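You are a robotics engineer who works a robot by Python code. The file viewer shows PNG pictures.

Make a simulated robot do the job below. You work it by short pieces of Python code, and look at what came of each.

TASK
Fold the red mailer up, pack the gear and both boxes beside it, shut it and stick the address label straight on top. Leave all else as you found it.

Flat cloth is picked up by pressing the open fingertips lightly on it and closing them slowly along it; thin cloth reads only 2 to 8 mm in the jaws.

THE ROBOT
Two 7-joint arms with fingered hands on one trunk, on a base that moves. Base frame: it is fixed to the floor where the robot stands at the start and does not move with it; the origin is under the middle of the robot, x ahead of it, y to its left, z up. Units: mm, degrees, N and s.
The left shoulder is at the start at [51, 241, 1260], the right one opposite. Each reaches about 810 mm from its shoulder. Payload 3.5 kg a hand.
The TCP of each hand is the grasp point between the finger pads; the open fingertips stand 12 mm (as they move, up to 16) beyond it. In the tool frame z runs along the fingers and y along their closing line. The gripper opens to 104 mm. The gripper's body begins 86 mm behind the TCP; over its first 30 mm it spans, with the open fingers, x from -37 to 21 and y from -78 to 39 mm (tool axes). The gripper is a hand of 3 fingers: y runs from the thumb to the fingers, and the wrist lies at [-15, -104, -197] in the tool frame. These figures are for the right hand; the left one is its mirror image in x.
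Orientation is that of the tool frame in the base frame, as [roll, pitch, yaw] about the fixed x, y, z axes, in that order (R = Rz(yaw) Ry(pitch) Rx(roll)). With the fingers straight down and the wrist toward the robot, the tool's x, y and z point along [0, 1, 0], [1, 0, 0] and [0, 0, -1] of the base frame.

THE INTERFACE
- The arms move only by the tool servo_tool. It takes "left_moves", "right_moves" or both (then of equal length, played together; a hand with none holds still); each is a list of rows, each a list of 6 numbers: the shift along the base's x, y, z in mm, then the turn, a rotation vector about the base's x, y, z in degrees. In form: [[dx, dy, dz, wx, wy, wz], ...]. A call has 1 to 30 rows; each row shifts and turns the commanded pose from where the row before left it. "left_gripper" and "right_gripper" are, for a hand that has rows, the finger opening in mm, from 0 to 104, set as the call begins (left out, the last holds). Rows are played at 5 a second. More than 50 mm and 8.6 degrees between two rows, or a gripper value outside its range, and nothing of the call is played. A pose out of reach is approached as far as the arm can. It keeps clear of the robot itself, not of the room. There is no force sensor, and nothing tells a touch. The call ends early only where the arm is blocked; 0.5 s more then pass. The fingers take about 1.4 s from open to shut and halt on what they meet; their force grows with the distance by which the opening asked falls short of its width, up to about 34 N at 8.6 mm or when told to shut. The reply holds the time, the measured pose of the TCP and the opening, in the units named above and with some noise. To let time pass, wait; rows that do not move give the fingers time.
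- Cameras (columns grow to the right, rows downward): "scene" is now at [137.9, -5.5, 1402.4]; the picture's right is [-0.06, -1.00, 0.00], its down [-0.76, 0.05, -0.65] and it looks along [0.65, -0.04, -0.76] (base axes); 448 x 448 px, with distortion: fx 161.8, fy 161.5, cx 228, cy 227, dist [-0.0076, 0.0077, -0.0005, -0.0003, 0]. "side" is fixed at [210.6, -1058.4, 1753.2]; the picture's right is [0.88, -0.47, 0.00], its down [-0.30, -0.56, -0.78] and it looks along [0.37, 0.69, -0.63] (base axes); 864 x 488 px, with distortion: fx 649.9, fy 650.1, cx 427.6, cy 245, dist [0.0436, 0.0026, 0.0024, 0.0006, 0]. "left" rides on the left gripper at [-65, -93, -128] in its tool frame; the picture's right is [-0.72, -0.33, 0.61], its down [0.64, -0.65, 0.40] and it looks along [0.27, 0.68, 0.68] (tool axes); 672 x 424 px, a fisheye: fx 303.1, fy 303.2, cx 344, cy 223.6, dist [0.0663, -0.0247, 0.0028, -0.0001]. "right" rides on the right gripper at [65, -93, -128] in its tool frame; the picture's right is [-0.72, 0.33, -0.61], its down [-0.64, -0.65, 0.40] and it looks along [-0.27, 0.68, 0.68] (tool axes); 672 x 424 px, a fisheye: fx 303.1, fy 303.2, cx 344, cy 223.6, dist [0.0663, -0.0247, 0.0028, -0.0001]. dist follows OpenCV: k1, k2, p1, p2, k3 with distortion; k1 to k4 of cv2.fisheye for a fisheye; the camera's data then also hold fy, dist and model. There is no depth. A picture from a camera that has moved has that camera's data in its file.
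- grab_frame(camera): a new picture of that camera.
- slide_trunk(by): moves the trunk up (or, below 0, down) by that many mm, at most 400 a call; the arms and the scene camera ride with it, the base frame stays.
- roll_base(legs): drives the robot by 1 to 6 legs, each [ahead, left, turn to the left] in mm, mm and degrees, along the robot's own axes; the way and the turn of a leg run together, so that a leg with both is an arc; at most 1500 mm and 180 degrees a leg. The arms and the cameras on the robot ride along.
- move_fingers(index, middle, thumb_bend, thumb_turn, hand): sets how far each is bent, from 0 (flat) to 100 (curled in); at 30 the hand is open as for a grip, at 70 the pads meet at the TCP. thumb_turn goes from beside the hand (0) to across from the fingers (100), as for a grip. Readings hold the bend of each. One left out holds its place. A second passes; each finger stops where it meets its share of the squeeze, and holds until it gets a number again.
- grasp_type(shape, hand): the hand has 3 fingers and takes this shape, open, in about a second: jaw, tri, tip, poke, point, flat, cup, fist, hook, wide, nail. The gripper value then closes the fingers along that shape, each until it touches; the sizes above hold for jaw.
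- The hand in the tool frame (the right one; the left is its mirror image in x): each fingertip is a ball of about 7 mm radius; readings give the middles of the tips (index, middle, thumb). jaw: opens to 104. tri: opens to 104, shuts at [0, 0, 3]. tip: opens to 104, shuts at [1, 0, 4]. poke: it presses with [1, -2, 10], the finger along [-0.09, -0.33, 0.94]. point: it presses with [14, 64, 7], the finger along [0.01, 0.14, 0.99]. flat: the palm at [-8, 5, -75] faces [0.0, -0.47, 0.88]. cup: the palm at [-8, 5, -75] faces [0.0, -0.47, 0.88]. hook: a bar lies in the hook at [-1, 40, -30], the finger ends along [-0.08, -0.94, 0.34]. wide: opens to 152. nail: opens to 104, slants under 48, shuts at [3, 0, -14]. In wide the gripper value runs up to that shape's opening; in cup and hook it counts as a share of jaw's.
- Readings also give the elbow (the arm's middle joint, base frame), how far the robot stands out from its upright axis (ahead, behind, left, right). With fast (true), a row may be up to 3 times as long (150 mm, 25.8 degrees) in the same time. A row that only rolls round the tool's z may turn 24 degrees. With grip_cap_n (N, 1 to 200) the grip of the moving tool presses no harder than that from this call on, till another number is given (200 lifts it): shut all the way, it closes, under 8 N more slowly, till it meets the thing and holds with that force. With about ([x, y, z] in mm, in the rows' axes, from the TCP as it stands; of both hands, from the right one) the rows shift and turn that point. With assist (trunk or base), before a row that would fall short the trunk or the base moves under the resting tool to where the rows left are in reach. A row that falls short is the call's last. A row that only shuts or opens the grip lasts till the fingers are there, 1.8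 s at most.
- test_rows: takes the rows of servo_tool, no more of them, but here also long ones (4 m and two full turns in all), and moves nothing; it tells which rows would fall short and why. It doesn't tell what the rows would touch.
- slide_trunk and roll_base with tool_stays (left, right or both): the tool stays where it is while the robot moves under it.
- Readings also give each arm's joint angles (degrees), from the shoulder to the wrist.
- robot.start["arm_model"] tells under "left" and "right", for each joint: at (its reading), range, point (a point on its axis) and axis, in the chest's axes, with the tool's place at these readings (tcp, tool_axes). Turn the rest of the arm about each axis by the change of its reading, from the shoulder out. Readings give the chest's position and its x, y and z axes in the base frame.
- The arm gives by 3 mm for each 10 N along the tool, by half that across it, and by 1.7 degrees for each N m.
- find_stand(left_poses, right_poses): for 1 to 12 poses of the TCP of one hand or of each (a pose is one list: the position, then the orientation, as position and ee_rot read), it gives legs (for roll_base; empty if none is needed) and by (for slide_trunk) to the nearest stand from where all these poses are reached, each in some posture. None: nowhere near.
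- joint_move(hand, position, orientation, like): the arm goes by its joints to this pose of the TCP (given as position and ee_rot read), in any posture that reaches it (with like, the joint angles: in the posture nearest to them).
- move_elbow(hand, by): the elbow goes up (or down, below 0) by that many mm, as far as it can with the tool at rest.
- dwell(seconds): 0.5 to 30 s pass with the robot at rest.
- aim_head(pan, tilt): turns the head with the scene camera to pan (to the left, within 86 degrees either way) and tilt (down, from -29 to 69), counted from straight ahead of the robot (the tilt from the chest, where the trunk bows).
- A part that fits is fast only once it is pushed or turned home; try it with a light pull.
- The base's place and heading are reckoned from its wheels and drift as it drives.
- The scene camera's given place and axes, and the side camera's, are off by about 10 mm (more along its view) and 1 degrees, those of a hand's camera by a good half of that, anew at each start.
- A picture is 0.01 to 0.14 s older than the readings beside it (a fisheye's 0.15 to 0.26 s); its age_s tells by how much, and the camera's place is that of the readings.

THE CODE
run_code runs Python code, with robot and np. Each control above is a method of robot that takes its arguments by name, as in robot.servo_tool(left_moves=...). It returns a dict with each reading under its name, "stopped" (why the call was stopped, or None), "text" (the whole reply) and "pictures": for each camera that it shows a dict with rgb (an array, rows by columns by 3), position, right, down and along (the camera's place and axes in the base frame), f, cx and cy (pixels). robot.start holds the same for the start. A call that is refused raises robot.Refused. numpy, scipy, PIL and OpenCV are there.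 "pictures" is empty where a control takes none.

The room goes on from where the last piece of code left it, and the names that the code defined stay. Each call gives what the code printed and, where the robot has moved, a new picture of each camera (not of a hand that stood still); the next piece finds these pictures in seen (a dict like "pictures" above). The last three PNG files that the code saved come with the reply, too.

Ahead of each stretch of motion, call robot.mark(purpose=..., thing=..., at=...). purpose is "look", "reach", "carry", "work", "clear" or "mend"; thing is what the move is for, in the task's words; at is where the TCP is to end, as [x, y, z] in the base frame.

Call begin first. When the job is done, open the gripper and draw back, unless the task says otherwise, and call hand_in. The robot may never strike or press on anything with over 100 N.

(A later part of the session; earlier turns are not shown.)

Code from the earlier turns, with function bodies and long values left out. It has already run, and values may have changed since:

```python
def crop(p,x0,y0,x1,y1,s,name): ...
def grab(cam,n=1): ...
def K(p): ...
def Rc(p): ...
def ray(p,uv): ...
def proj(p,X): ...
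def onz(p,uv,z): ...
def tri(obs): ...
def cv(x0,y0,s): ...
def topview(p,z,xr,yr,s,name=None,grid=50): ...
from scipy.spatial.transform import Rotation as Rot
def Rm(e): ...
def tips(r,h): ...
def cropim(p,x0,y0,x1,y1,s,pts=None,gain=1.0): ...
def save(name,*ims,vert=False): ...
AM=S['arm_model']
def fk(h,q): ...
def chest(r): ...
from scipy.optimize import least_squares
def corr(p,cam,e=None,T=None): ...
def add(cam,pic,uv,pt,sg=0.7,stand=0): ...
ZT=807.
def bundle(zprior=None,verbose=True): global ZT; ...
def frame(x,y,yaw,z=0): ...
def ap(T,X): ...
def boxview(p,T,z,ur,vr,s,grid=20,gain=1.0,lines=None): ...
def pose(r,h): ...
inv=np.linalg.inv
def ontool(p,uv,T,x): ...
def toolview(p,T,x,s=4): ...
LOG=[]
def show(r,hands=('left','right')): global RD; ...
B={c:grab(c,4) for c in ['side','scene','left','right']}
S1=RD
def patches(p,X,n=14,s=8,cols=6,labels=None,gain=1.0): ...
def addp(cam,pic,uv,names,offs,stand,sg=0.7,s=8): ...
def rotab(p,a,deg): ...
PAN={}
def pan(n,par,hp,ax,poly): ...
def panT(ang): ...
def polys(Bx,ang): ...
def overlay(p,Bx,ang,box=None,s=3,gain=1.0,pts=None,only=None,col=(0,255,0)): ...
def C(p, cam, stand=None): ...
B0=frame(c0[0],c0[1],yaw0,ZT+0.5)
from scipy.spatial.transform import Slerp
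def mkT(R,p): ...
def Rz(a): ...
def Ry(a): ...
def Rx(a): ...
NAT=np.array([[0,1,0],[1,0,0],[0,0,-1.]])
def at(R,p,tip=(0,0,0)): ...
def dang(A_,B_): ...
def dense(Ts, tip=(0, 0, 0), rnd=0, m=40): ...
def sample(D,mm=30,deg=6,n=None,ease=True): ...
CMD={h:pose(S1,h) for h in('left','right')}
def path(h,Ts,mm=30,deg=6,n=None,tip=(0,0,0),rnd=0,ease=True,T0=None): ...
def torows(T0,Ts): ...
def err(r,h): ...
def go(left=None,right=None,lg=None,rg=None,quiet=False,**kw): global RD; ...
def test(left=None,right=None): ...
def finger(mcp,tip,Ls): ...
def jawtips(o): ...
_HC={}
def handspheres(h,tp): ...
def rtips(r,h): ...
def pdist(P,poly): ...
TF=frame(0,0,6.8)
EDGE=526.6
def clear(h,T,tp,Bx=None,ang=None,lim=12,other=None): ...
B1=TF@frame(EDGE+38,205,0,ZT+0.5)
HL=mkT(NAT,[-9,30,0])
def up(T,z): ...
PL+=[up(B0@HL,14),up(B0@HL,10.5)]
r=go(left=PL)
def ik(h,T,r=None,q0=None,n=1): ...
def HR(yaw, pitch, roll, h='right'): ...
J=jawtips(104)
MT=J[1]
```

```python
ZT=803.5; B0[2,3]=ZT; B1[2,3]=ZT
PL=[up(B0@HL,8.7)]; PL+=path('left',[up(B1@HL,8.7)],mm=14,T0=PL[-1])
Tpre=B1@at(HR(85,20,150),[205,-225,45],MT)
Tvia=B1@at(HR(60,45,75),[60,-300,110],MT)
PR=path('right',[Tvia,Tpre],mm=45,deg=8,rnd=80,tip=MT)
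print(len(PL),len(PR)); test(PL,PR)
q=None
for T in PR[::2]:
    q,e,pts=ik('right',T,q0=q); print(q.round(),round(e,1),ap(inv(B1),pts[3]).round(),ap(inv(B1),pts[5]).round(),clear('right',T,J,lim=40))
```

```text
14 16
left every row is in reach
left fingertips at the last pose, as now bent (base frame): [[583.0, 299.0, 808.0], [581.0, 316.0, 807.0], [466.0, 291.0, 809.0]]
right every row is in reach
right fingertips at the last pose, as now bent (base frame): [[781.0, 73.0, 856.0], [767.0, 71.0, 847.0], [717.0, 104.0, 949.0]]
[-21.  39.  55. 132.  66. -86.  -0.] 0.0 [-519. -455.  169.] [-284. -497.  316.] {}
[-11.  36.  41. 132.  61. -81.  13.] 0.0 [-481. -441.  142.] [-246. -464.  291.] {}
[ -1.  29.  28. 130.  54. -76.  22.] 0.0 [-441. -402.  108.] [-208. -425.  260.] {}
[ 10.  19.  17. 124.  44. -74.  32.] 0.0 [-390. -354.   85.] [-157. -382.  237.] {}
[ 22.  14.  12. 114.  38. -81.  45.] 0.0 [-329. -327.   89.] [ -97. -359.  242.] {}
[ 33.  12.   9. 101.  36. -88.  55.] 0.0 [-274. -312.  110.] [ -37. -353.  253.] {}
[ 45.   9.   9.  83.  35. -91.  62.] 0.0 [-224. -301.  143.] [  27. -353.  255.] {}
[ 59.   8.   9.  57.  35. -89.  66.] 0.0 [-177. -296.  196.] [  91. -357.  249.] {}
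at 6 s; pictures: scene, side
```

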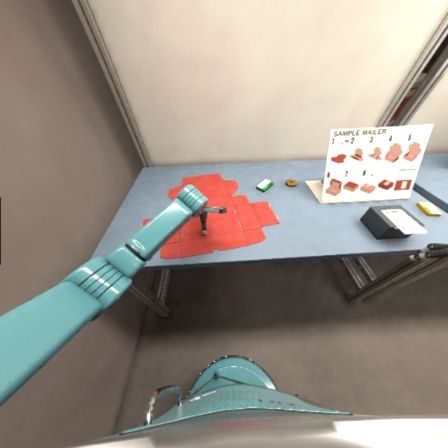

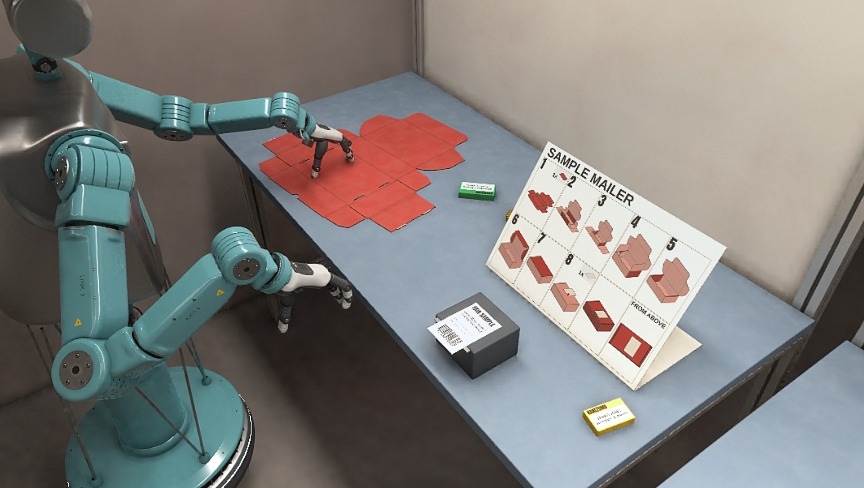

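```python
robot.mark(purpose='carry',thing='red mailer',at=[524,299,812])
r=go(left=PL,right=PR); print(r['left_fingertips'],tips(r,'left').round(1))
def look(cams=('side','scene','left','right'),n=3):
    global PIC,RAW
    RAW={c:grab(c,n) for c in cams}; PIC={c:C(RAW[c],c) for c in cams}; return PIC
look()
save('a.png',overlay(PIC['side'],B1,{},s=4)); save('b.png',overlay(PIC['left'],B1,{},box=(150,0,672,424),s=2.5))
```

```text
t 10.2 stopped None base [44.3, 206.7, 6.3] chest [100.6, 212.6, 1172.9]
  left [526.7, 299.1, 813.9] [179.1, 0.1, 97.1] open 103.3 jaw bend [30.0, 30.0, 30.0, 97.0] q [42.5, 13.7, -56.9, 106.7, 3.6, -93.2, 58.6] elb [265.3, 521.2, 927.4]
  right [746.2, 85.7, 902.0] [-112.5, -27.8, 12.8] open 103.5 jaw bend [30.0, 30.0, 30.0, 97.0] q [62.9, 11.3, 2.6, 47.0, 41.6, -85.0, 68.4] elb [410.0, -54.3, 1022.6]
  err left [ 2.8 -0.   1.7] [ 0.  -0.9  0.3]
  err right [ 0.3 -0.5 -1.5] [ 0.2  0.3 -0. ]
[[-6.3, 57.7, 2.2], [10.8, 58.6, 3.4], [-0.5, -60.0, 2.1]] [[584.8 300.  812.6]
 [583.6 317.1 811.4]
 [467.3 291.2 810.9]]
at 10 s; pictures: scene, right, left, side, a.png, b.png
```

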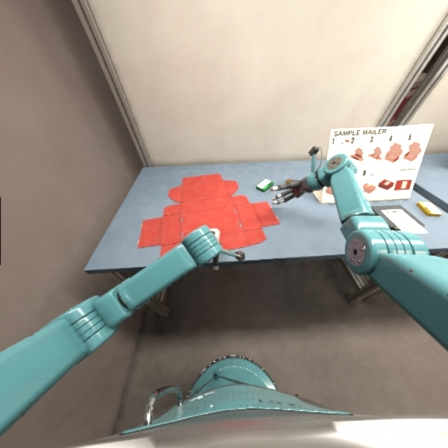

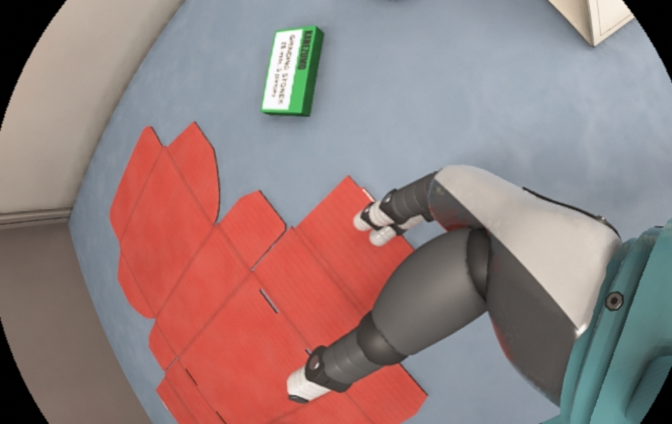

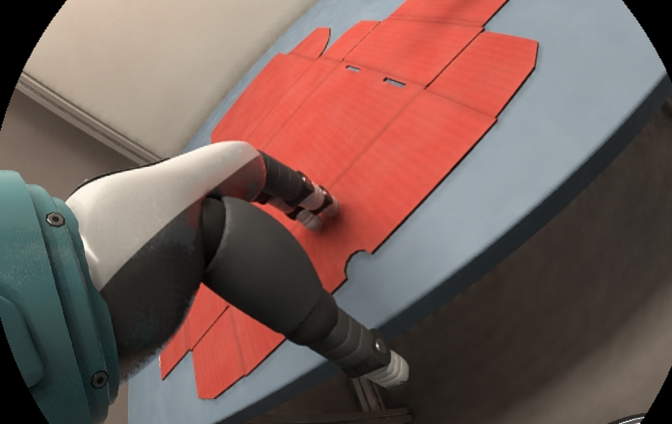

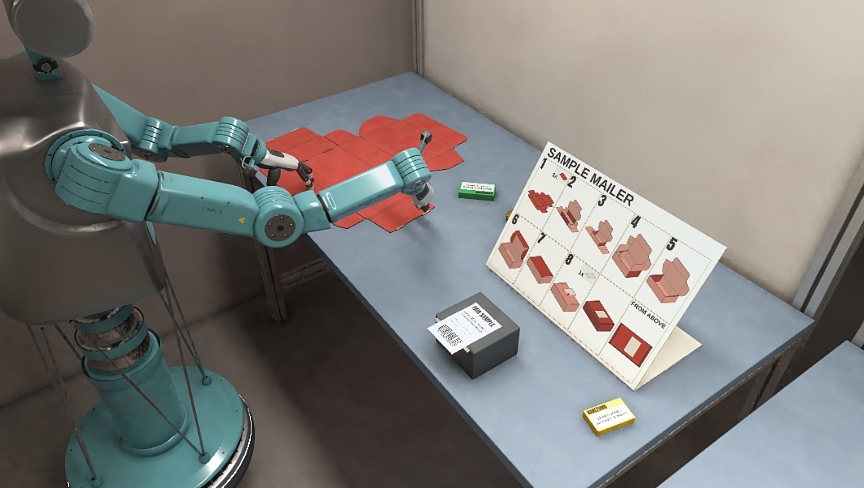

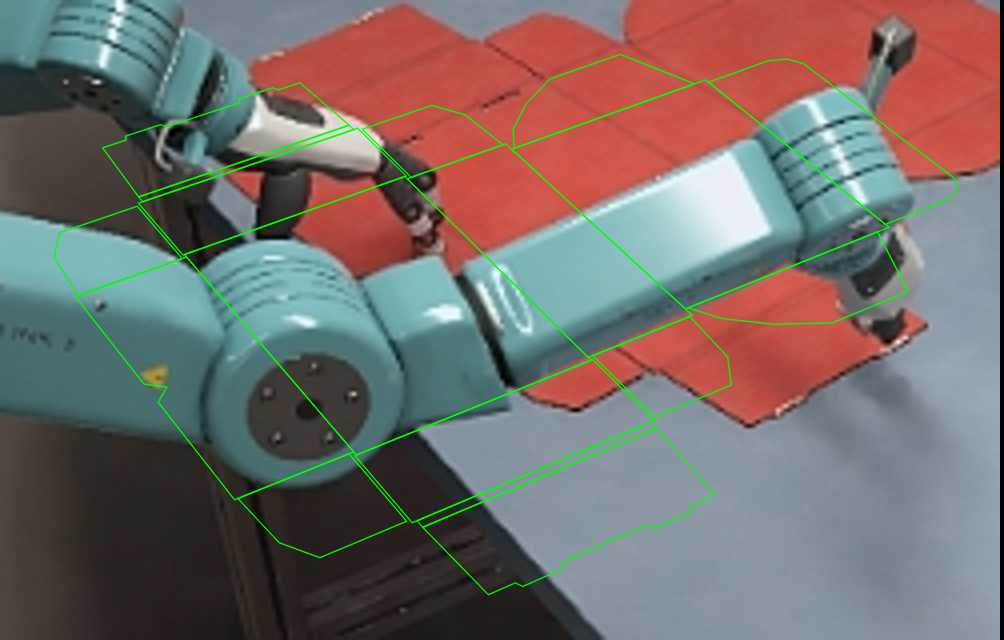

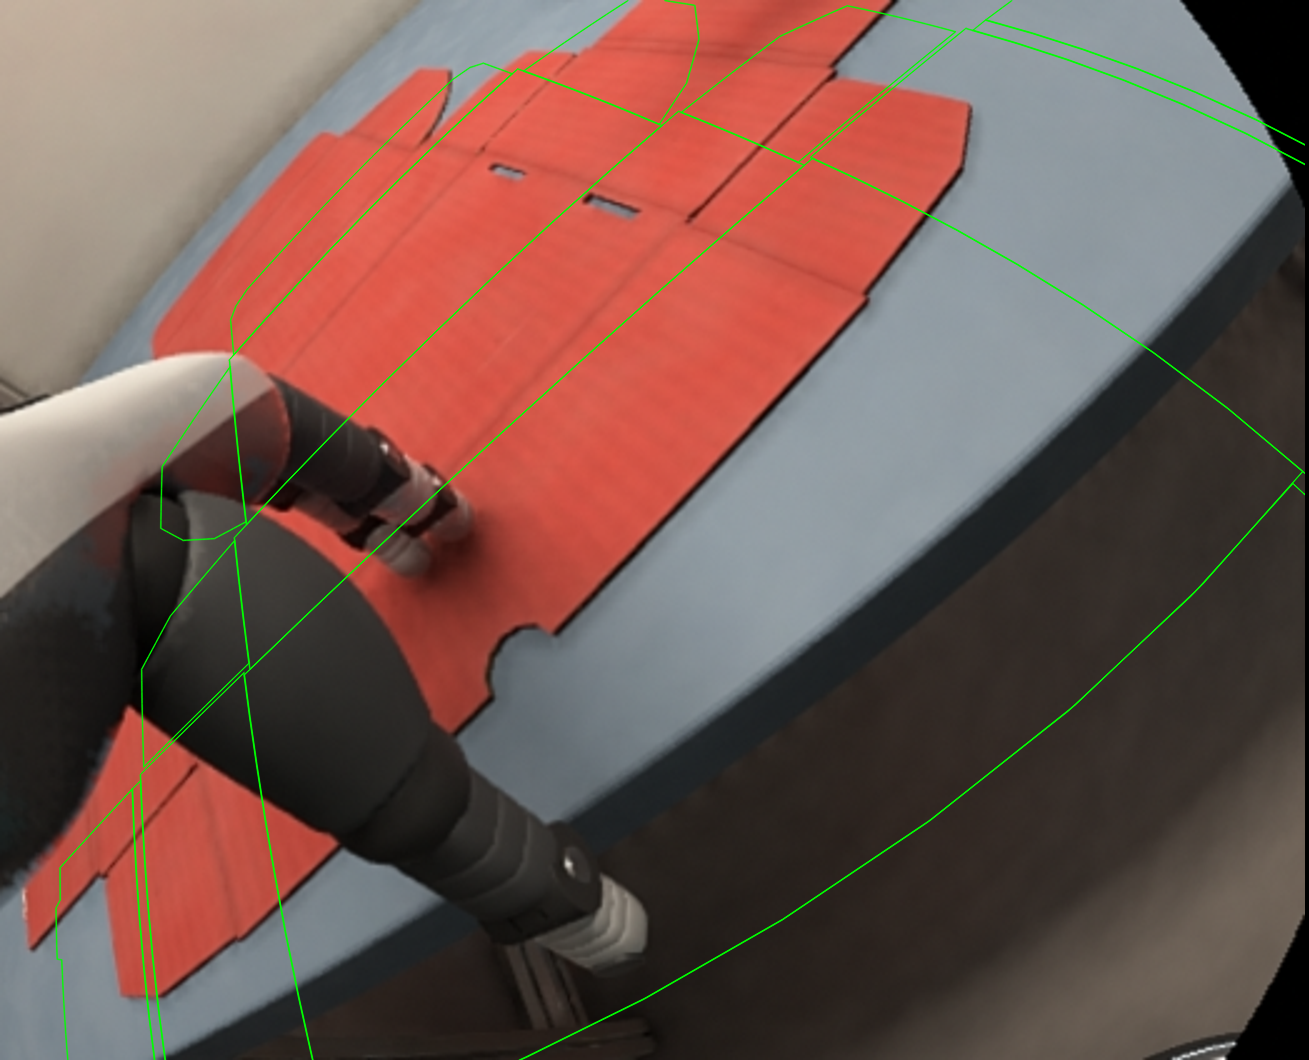

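```python
B0t=up(B0,1.0)
save('a.png',overlay(PIC['right'],B0t,{},box=(90,100,450,424),s=4)); save('b.png',overlay(PIC['left'],B0t,{},box=(150,0,560,424),s=3))
save('c.png',cropim(PIC['left'],290,180,420,400,6,None,1.3),cropim(PIC['right'],270,180,420,410,6,None,1.3))
```

```text
at 10 s; pictures: a.png, b.png, c.png
```

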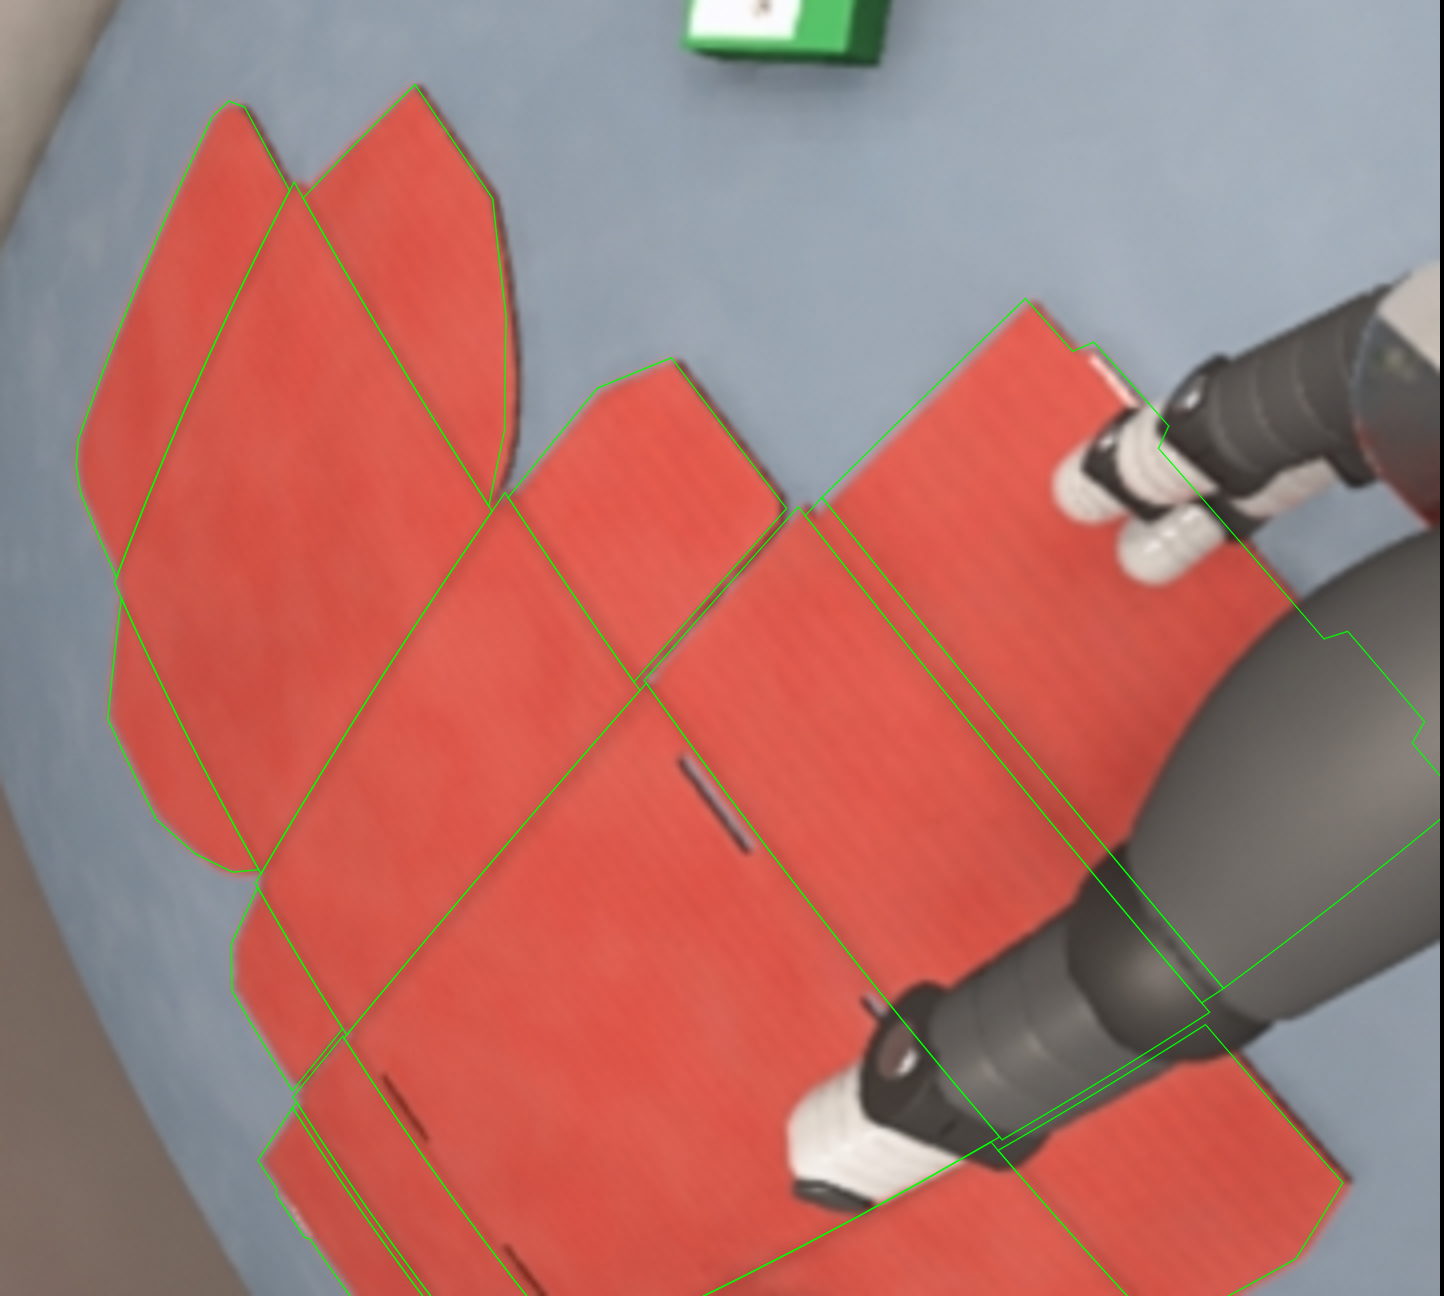

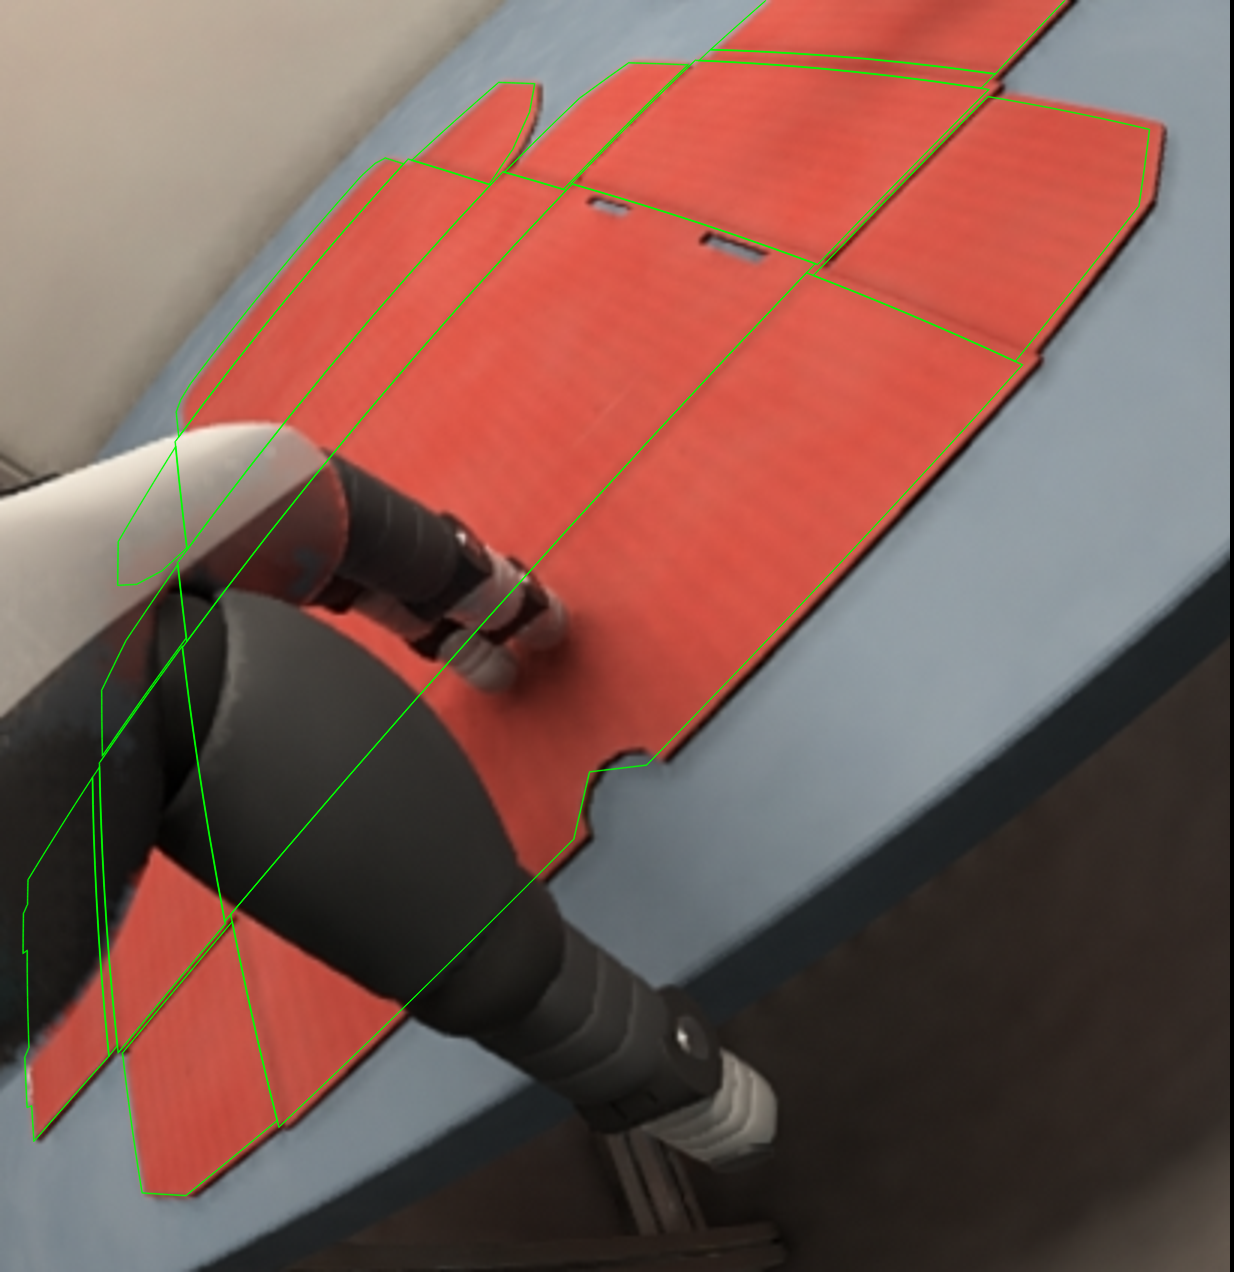

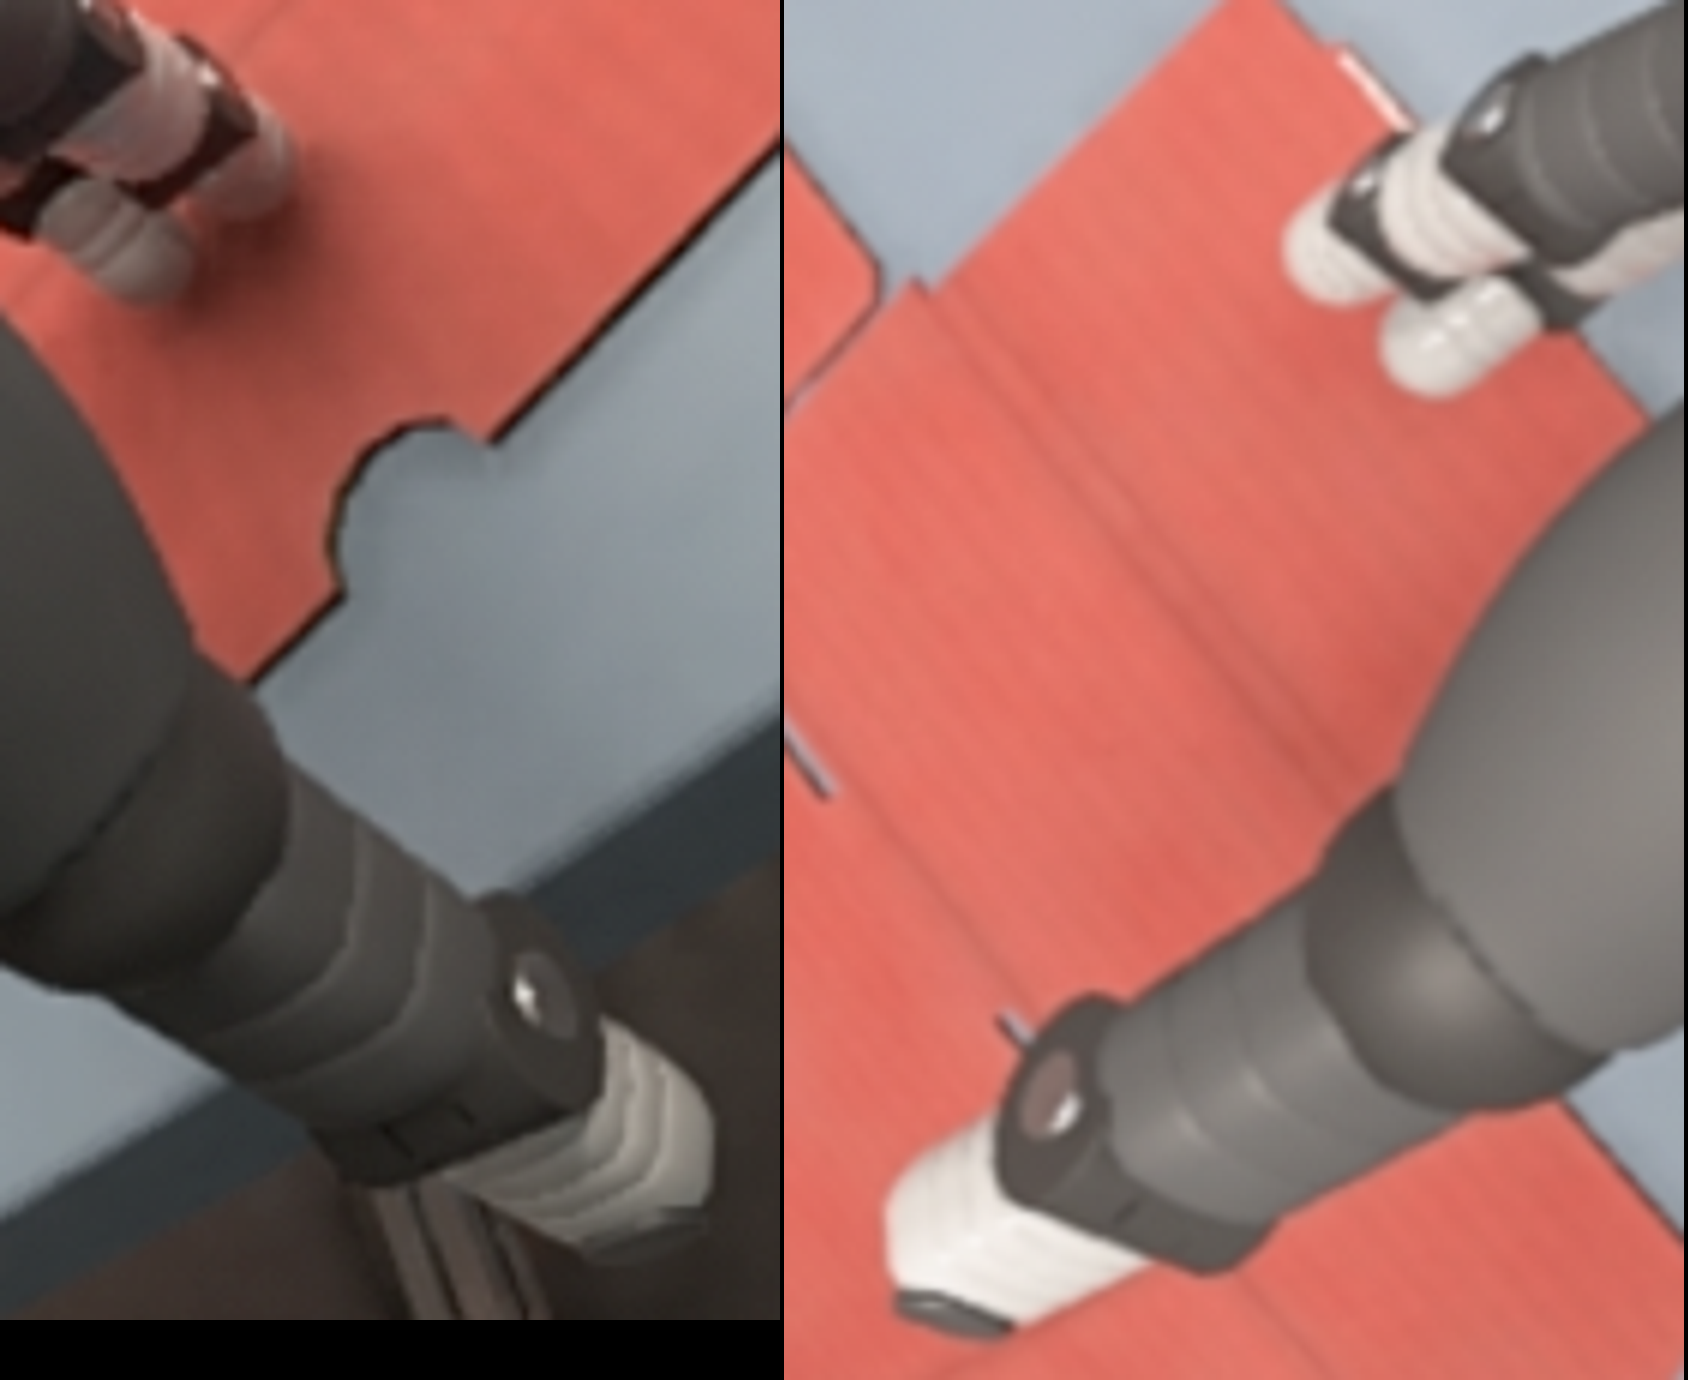

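```python
from scipy.ndimage import map_coordinates, gaussian_filter
def redmap(p):
    a=np.array(p['rgb']).astype(float); return (a[...,0]-(a[...,1]+a[...,2])/2)/(a.sum(2)+30)*3
def edge_samples(step=8):
    out=[]
    for n,(par,hp,ax,poly) in PAN.items():
        for a,b in zip(poly,np.roll(poly,-1,0)):
            L=np.linalg.norm(b-a)
            if L<12: continue
            for t in np.linspace(0,1,max(3,int(L/step)+2))[1:-1]: out.append((n,a+(b-a)*t,(b-a)/L))
    return out
ES=edge_samples(); ESn=[e[0] for e in ES]; ESp=np.array([e[1] for e in ES]); ESd=np.array([e[2] for e in ES]); ESi={n:np.array([i for i,m in enumerate(ESn) if m==n],int) for n in PAN}
def espts(Bx,ang):
    T=panT(ang); X=np.zeros_like(ESp); D=X.copy()
    for n,i in ESi.items(): M=Bx@T[n]; X[i]=ap(M,ESp[i]); D[i]=ESd[i]@M[:3,:3].T
    return X,D
def findedges(p,X,D,rng):
    R=redmap(p); uv=proj(p,X); t=proj(p,X+D)-uv; t/=np.linalg.norm(t,axis=1)[:,None]+1e-9; nr=np.c_[-t[:,1],t[:,0]]; s=np.arange(-rng-2,rng+2.01,.25)
    Q=uv[:,None]+nr[:,None]*s[None,:,None]; V=map_coordinates(R,[Q[...,1],Q[...,0]],order=1,cval=np.nan); idx=[];tg=[]
    G=map_coordinates(np.array(p['rgb'])[...,2].astype(float)-np.array(p['rgb'])[...,0],[Q[...,1],Q[...,0]],order=1)
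    h,w=R.shape
    for i in range(len(X)):
        v=V[i]
        if np.isnan(v).any(): continue
        a,b=v[:4].mean(),v[-4:].mean()
        if max(a,b)<.45 or min(a,b)>.2: continue
        th=(a+b)/2; c=np.where((v[:-1]-th)*(v[1:]-th)<0)[0]
        if len(c)!=1: continue
        c=c[0]; x=s[c]+.25*(th-v[c])/(v[c+1]-v[c]); idx.append(i); tg.append(uv[i]+nr[i]*x)
    return np.array(idx,int),np.array(tg).reshape(-1,2),nr[np.array(idx,int)]
def fit(pics,Bx,ang,free=(),pos='xyw',rngs=(6,3,2),only=None,verbose=True):
    ang=dict(ang); keys='xyzrpw'
    def st(x):
        e=np.zeros(6)
        for i,k in enumerate(pos): e[keys.index(k)]=x[i]
        a=dict(ang)
        for i,n in enumerate(free):
            for m in n.split('+'): a[m]=ang.get(m,0)+x[len(pos)+i]
        return Bx@mkT(Rot.from_rotvec(np.radians(e[3:])).as_matrix(),e[:3]),a
    x=np.zeros(len(pos)+len(free))
    for rng in rngs:
        X,D=espts(*st(x)); M=[findedges(p,X,D,rng) for p in pics]
        if only is not None:
            M=[tuple(a[[ESn[i] in only for i in m[0]]] for a in m) if len(m[0]) else m for m in M]
        def f(x):
            X,_=espts(*st(x)); return np.concatenate([((proj(p,X[i])-tg)*nr).sum(1) for p,(i,tg,nr) in zip(pics,M) if len(i)]+[x*0.02])
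        so=least_squares(f,x,loss='cauchy',f_scale=max(.5,rng/4)); x=so.x
    Bn,a=st(x)
    if verbose:
        sg=np.sqrt(np.diag(np.linalg.pinv(so.jac.T@so.jac)))
        print('fit',dict(zip(list(pos)+list(free),x.round(1))),'sd',sg.round(1),'n',[len(m[0]) for m in M],'med',np.median(np.abs(so.fun)).round(2),{k:round(v,1) for k,v in a.items() if v})
    return Bn,a
def tf(Bx):
    M=inv(TF)@Bx; return M[:3,3].round(1),Rot.from_matrix(M[:3,:3]).as_euler('xyz',degrees=True).round(2)
for cams in (['left'],['right'],['side'],['scene'],['left','right','side','scene']):
    Bn,_=fit([PIC[c] for c in cams],B0,{},pos='xyw' if len(cams)==1 else 'xyzw'); print(cams,tf(Bn))
print(tf(B0))
```

```text
fit {'x': np.float64(-2.6), 'y': np.float64(-1.7), 'w': np.float64(-0.1)} sd [0.2 0.7 0.1] n [164] med 0.49 {}
['left'] (array([718.3, 253.7, 803.5]), array([0. , 0. , 8.2]))
fit {'x': np.float64(-1.6), 'y': np.float64(-0.9), 'w': np.float64(0.0)} sd [0.3 0.3 0.1] n [190] med 0.35 {}
['right'] (array([719.2, 254.7, 803.5]), array([0.  , 0.  , 8.36]))
fit {'x': np.float64(-4.0), 'y': np.float64(-0.8), 'w': np.float64(0.0)} sd [0.6 0.9 0.2] n [255] med 0.4 {}
['side'] (array([716.8, 254.4, 803.5]), array([0.  , 0.  , 8.36]))
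fit {'x': np.float64(-4.1), 'y': np.float64(-0.5), 'w': np.float64(0.1)} sd [0.7 0.8 0.2] n [216] med 0.16 {}
['scene'] (array([716.7, 254.7, 803.5]), array([0.  , 0.  , 8.41]))
fit {'x': np.float64(-2.1), 'y': np.float64(-0.5), 'z': np.float64(-0.5), 'w': np.float64(-0.0)} sd [0.2 0.3 0.2 0.1] n [167, 188, 251, 221] med 0.38 {}
['left', 'right', 'side', 'scene'] (array([718.6, 254.9, 803. ]), array([0.  , 0.  , 8.32]))
(array([720.6, 255.8, 803.5]), array([0.  , 0.  , 8.33]))
at 10 s; pictures: none, as the robot has not moved
```

```python
B0=Bn; ZT=803.2; B0[2,3]=ZT; B1[2,3]=ZT
robot.mark(purpose='mend',thing='red mailer',at=[668,365,811])
mid=up(B0@mkT(NAT,[-70,15,0]),42)
go(left=path('left',[up(CMD['left'],22),mid],rnd=15,mm=30),quiet=True)
r=robot.grasp_type(shape='tip',hand='left'); show(r,('left',)); print(r['left_fingertips'])
```

```text
t 13.2 stopped None base [44.3, 206.7, 6.3] chest [101.3, 213.1, 1172.2]
  left [611.7, 334.8, 843.4] [180.0, -0.1, 105.3] open 103.1 tip bend [31.0, 92.0, 30.0, 97.0] q [52.1, 8.9, -49.2, 89.5, 7.1, -91.0, 55.5] elb [309.3, 503.0, 961.3]
[[-1.0, 57.6, 2.8], [8.7, -2.4, -45.1], [0.0, -58.9, 2.0]]
at 13 s; pictures: scene, left, side
```

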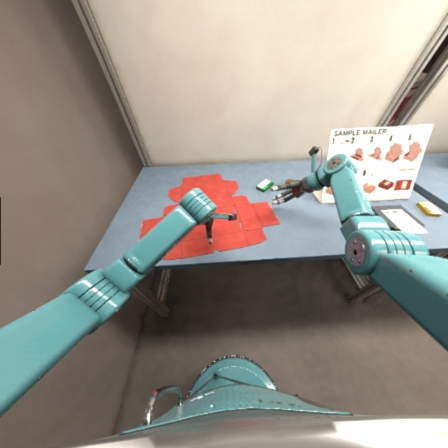

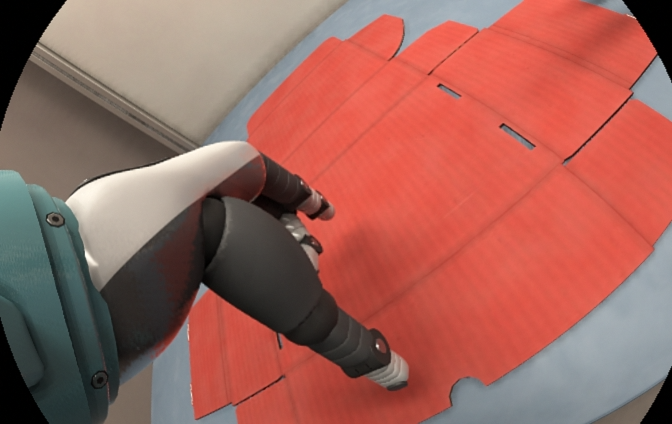

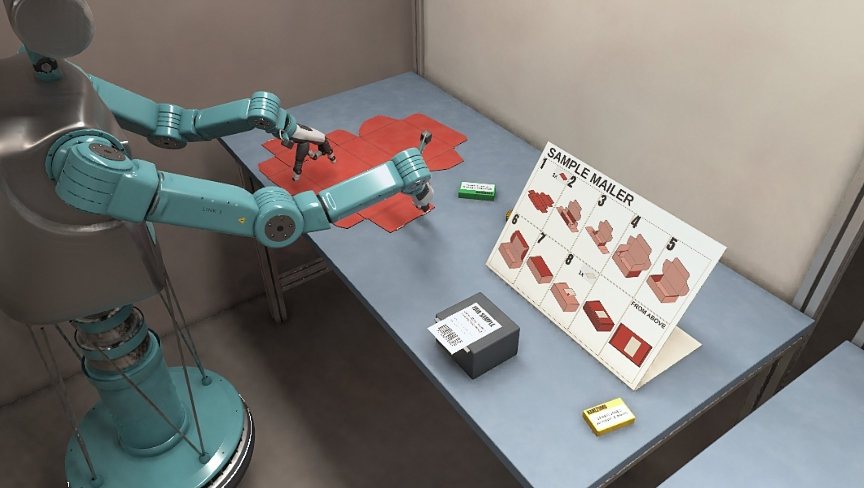

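```python
def meas(h,n=4):
    Ts=[pose(robot.grab_frame(camera='scene'),h) for i in range(n)]
    return mkT(Rot.from_matrix([T[:3,:3] for T in Ts]).mean().as_matrix(),np.mean([T[:3,3] for T in Ts],0))
def sync(*hs):
    for h in hs:
        T=meas(h); print('sync',h,(T[:3,3]-CMD[h][:3,3]).round(1),round(dang(T,CMD[h]),2)); CMD[h]=T
sync('left','right')
HL=mkT(NAT,[-8,22,0])
robot.mark(purpose='carry',thing='red mailer',at=[524,291,810])
PL=path('left',[up(B0@HL,28),up(B0@HL,13)],rnd=15,mm=25)+[up(B0@HL,9.5),up(B0@HL,7.3),up(B0@HL,7.3)]
DR=path('left',[up(B1@HL,7.3)],mm=14,T0=PL[-1])
r=go(left=PL+DR[:3]); print(r['left_fingertips'],tips(r,'left').round(1))
look(); Bn,_=fit([PIC[c] for c in PIC],DR[2]@inv(up(HL,7.3)),{}); print(tf(Bn),tf(DR[2]@inv(up(HL,7.3))))
save('a.png',overlay(PIC['left'],Bn,{},box=(150,0,672,424),s=2.5))
```

```text
Traceback (most recent call last):
  File "code23", line 8, in <module>
    sync('left','right')
    ~~~~^^^^^^^^^^^^^^^^
  File "code23", line 7, in sync
    T=meas(h); print('sync',h,(T[:3,3]-CMD[h][:3,3]).round(1),round(dang(T,CMD[h]),2)); CMD[h]=T
  File "code23", line 3, in meas
    Ts=[pose(robot.grab_frame(camera='scene'),h) for i in range(n)]
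        ~~~~^^^^^^^^^^^^^^^^^^^^^^^^^^^^^^^^^^^^
  File "code10", line 3, in pose
    T=np.eye(4); T[:3,:3]=Rm(r[h+'_ee_rot']); T[:3,3]=r[h+'_position']; return T
                             ~^^^^^^^^^^^^^
KeyError: 'left_ee_rot'
at 13 s; pictures: none, as the robot has not moved
```

```python
def sync(*hs):
    for h in hs:
        T=pose(RD,h); print('sync',h,(T[:3,3]-CMD[h][:3,3]).round(1),round(dang(T,CMD[h]),2)); CMD[h]=T
sync('left','right')
HL=mkT(NAT,[-8,22,0])
robot.mark(purpose='carry',thing='red mailer',at=[524,291,810])
PL=path('left',[up(B0@HL,28),up(B0@HL,13)],rnd=15,mm=25)+[up(B0@HL,9.5),up(B0@HL,7.3),up(B0@HL,7.3)]
DR=path('left',[up(B1@HL,7.3)],mm=14,T0=PL[-1])
r=go(left=PL+DR[:3]); print(r['left_fingertips'],tips(r,'left').round(1))
look(); print(tf(DR[2]@inv(up(HL,7.3))))
save('a.png',overlay(PIC['left'],DR[2]@inv(up(HL,7.3)),{},box=(150,0,672,424),s=2.5))
```

```text
sync left [-0.2  0.4 -1.8] 0.21
sync right [ 0.4 -0.5 -1.7] 0.29
t 15.6 stopped None base [44.3, 206.7, 6.3] chest [101.2, 213.1, 1172.3]
  left [638.4, 340.4, 813.5] [179.7, -0.1, 103.5] open 104.1 tip bend [30.0, 93.0, 30.0, 97.0] q [53.0, 8.0, -49.7, 79.6, 7.8, -81.6, 53.3] elb [315.5, 500.7, 965.4]
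  err left [-0.5 -2.8  3. ] [ 0.2 -0.3  0.2]
  err right [0. 0. 0.] [0. 0. 0.]
[[-0.3, 58.0, 1.2], [9.4, -4.7, -47.4], [0.0, -58.9, 2.0]] [[694.9 353.7 812.6]
 [631.4 348.3 860.9]
 [581.1 326.7 811.2]]
(array([685.5, 244.1, 803.2]), array([0.  , 0.  , 6.53]))
at 16 s; pictures: scene, left, side, a.png
```

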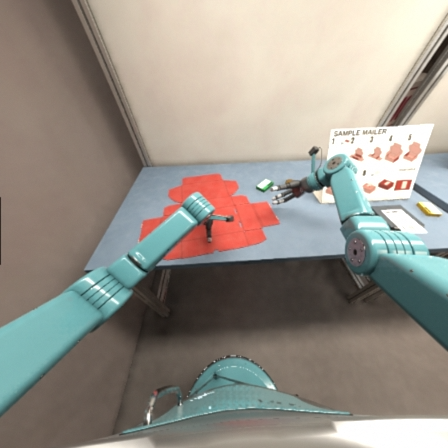

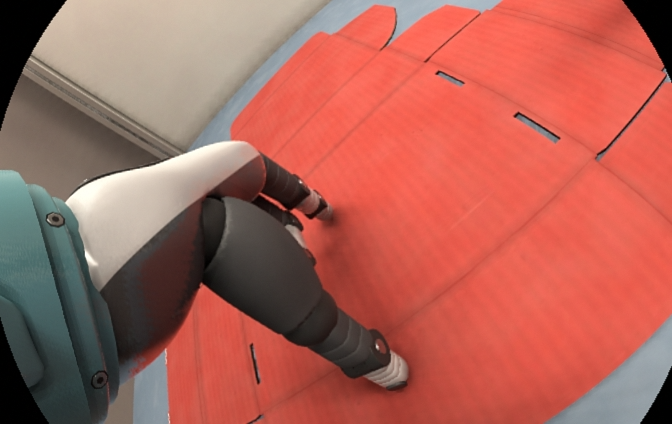

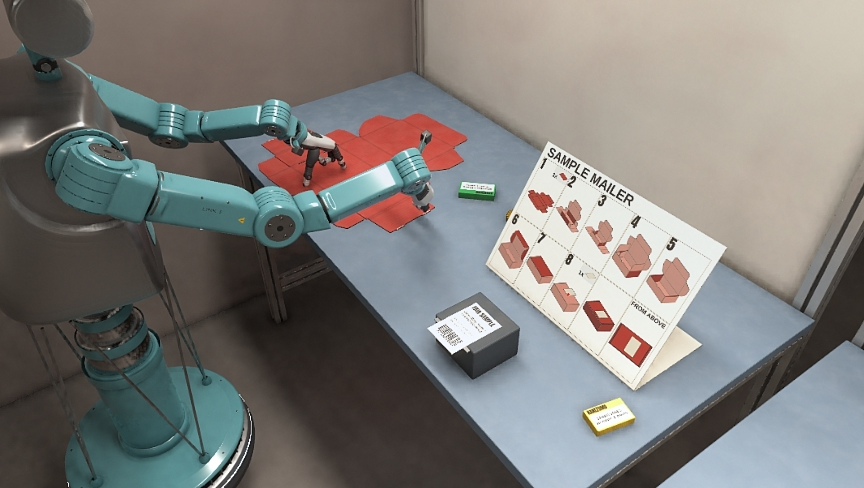

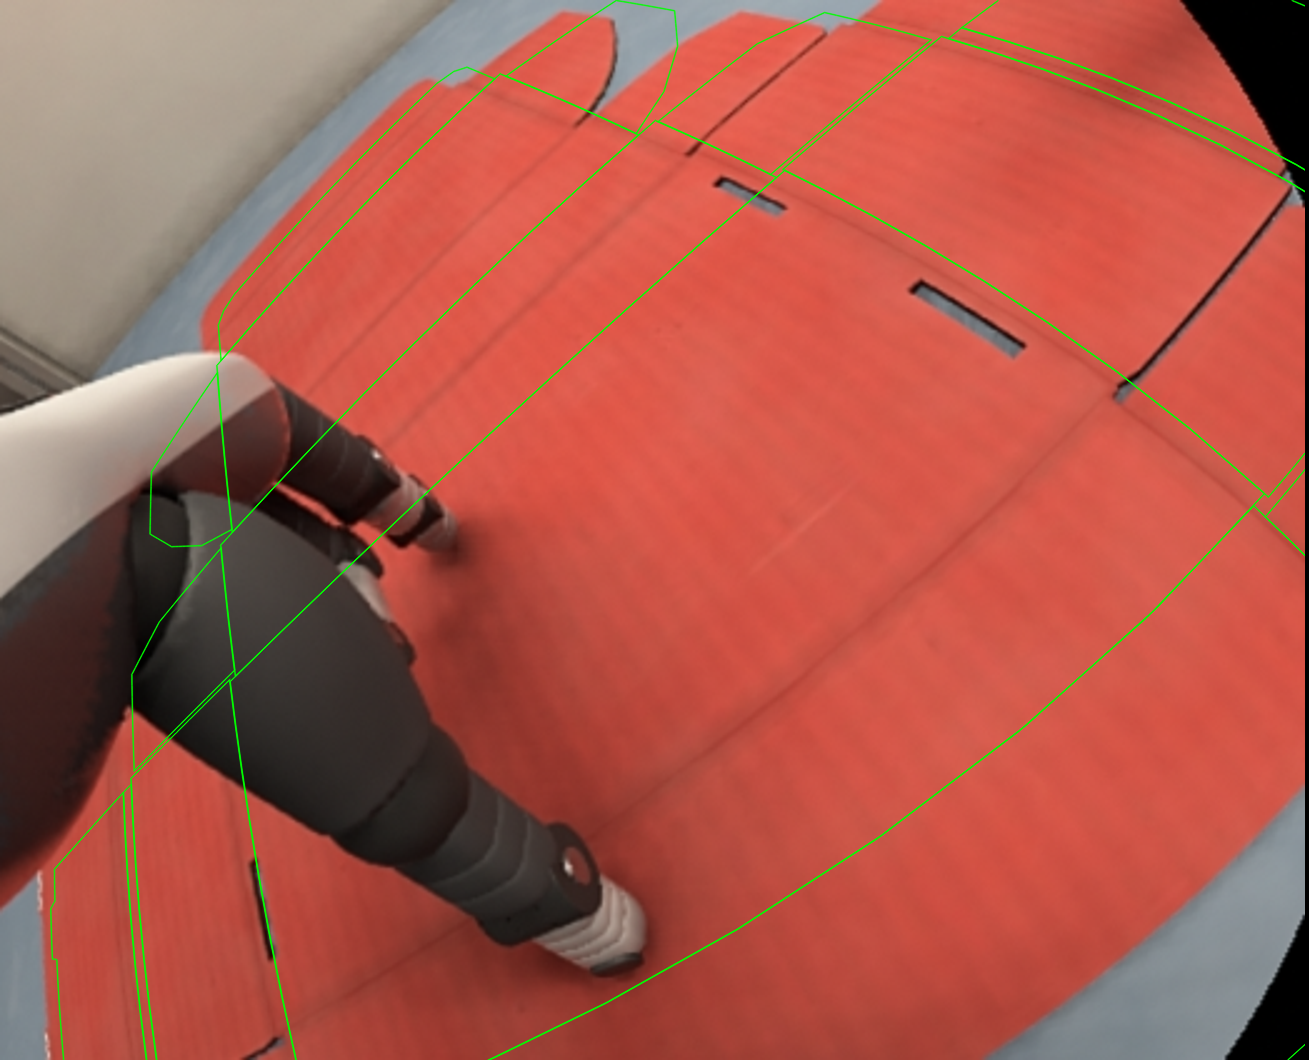

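```python
B0,_=fit([PIC[c] for c in PIC],B0,{}); print(tf(B0))
def tiptips(o):
    f=o/104.; return np.array([[1,7+50.6*f,3],[-9,-3,-46],[0,-8-51*f,2.2]])
IT=np.array([1,57.6,2.8])
HL=mkT(Rz(-25)@NAT,[15,25,0])
PL=path('left',[up(CMD['left'],16),up(B0@HL,26),up(B0@HL,13)],rnd=12,mm=20)+[up(B0@HL,9.5),up(B0@HL,7)]
Rf=HR(20,12,180)
def fw(th,r=52,v=-75,off=8):
    t=np.radians(th); return np.array([-78-r*np.cos(t)-off*np.sin(t),v,-1+r*np.sin(t)-off*np.cos(t)])
Tsc=B0@at(Rf,[-175,-80,22],IT)
PR=path('right',[B0@at(HR(50,15,168),[-120,-190,70],IT),Tsc],tip=IT,rnd=60,mm=40,deg=8)
test(PL,PR); print(len(PL),len(PR))
q=None
for T in PR[::2]+[Tsc]+[B0@at(Rf,fw(t),IT) for t in (30,60,90,130)]:
    q,e,pts=ik('right',T,q0=q); print(q.round(),round(e,1),ap(inv(B0),pts[3]).round(),ap(inv(B0),pts[5]).round(),clear('right',T,tiptips(104),B0,{},lim=25,other=(PL[-1],tiptips(20))))
for t in (60,90,110,130):
    print(t,clear('left',PL[-1],tiptips(20),B0,{'front':t},lim=20),clear('right',B0@at(Rf,fw(t),IT),tiptips(104),B0,{'front':t},lim=20))
```

```text
fit {'x': np.float64(0.0), 'y': np.float64(0.2), 'w': np.float64(0.1)} sd [0.3 0.3 0.1] n [232, 279, 91, 185] med 0.41 {}
(array([718.6, 255.2, 803.2]), array([0.  , 0.  , 8.44]))
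left every row is in reach
left fingertips at the last pose, as now bent (base frame): [[749.0, 355.0, 809.0], [690.0, 375.0, 858.0], [634.0, 375.0, 809.0]]
right right hand would fall short: row 10 (row 10: the arm would meet the robot's body; short by 4.0 mm and 1.0 degrees; another posture of the arm reaches the last pose; with assist the robot looks for a place from which the rows are in reach)
right fingertips at the last pose, as now bent (base frame): [[539.0, 211.0, 824.0], [530.0, 225.0, 823.0], [554.0, 229.0, 939.0]]
8 10
[ 56.  10.   4.  61.  40. -89.  78.] 0.0 [-386. -299.  186.] [-126. -383.  247.] {}
[ 42.   3.   7.  90.  33. -99. 102.] 0.0 [-430. -258.  129.] [-192. -330.  258.] {}
[  32.   -6.    6.  110.   24. -104.  120.] 0.0 [-467. -205.  100.] [-250. -274.  263.] {}
[  21.  -15.    0.  120.   10. -100.  134.] 0.0 [-513. -144.   87.] [-293. -209.  248.] {}
[  9. -23. -10. 123.  -5. -89. 149.] 0.0 [-565.  -92.   90.] [-325. -138.  227.] {'table': (22, 'index3'), 'front': (25, 'index3')}
[  6. -23. -14. 123.  -8. -87. 155.] 0.0 [-578.  -88.   90.] [-333. -120.  222.] {'table': (17, 'index3'), 'front': (24, 'index3')}
[ 15. -23. -12. 112.  -7. -84. 157.] 0.0 [-536.  -96.   95.] [-285. -115.  218.] {'table': (13, 'index3'), 'front': (11, 'index3')}
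[ 20. -23. -12. 111.  -7. -87. 159.] 0.0 [-511. -100.  102.] [-269. -115.  240.] {}
[ 26. -23. -10. 106.  -7. -87. 160.] 0.0 [-486. -104.  111.] [-244. -115.  251.] {}
[ 32. -23.  -8.  96.  -5. -83. 160.] 0.0 [-460. -111.  122.] [-208. -115.  244.] {}
60 {'table': (-1, 'thumb3'), 'floor': (-3, 'thumb3')} {'front': (0, 'index3')}
90 {'table': (-1, 'thumb3'), 'floor': (-3, 'thumb3')} {'front': (0, 'index3')}
110 {'table': (-1, 'thumb3'), 'floor': (-3, 'thumb3')} {'front': (0, 'index3')}
130 {'table': (-1, 'thumb3'), 'floor': (-3, 'thumb3'), 'front': (2, 'thumb1')} {'front': (0, 'index3')}
at 16 s; pictures: scene, side
```

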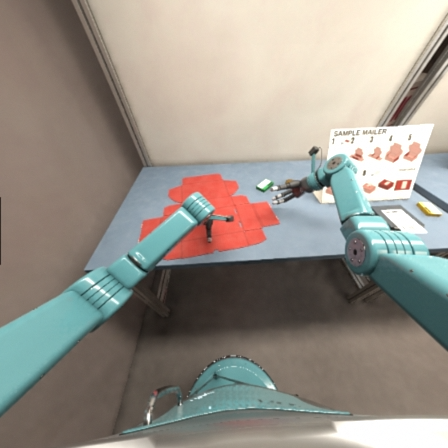

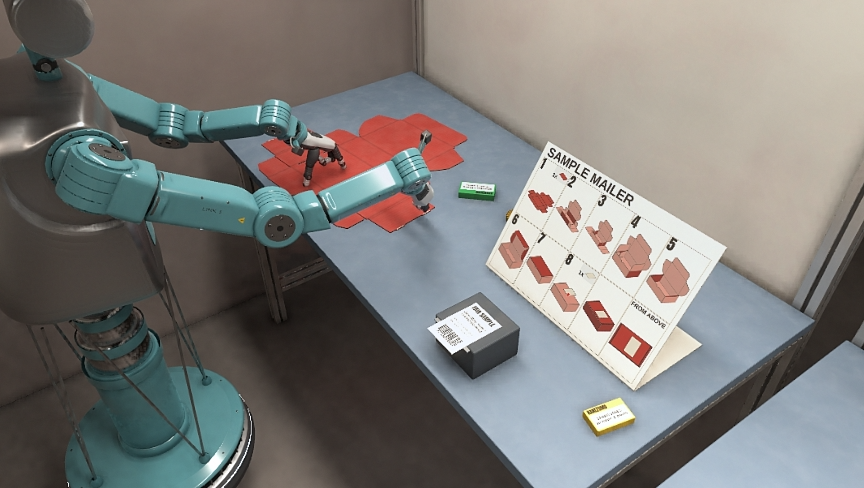

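```python
RB=frame(44.3,206.7,6.35)
M=RB@np.array([[0,1,0,0],[0,0,1,0],[1,0,0,0],[0,0,0,1.]])  # u=up, v=ahead, w=left
save('a.png',boxview(C(B['side'],'side'),M,0,(300,1400),(-300,500),1,grid=50),boxview(C(B['side'],'side'),M,-100,(300,1400),(-300,500),1,grid=50))
save('b.png',boxview(PIC['right'],B0,0,(-100,400),(-560,-60),2))
```

```text
at 16 s; pictures: a.png, b.png
```

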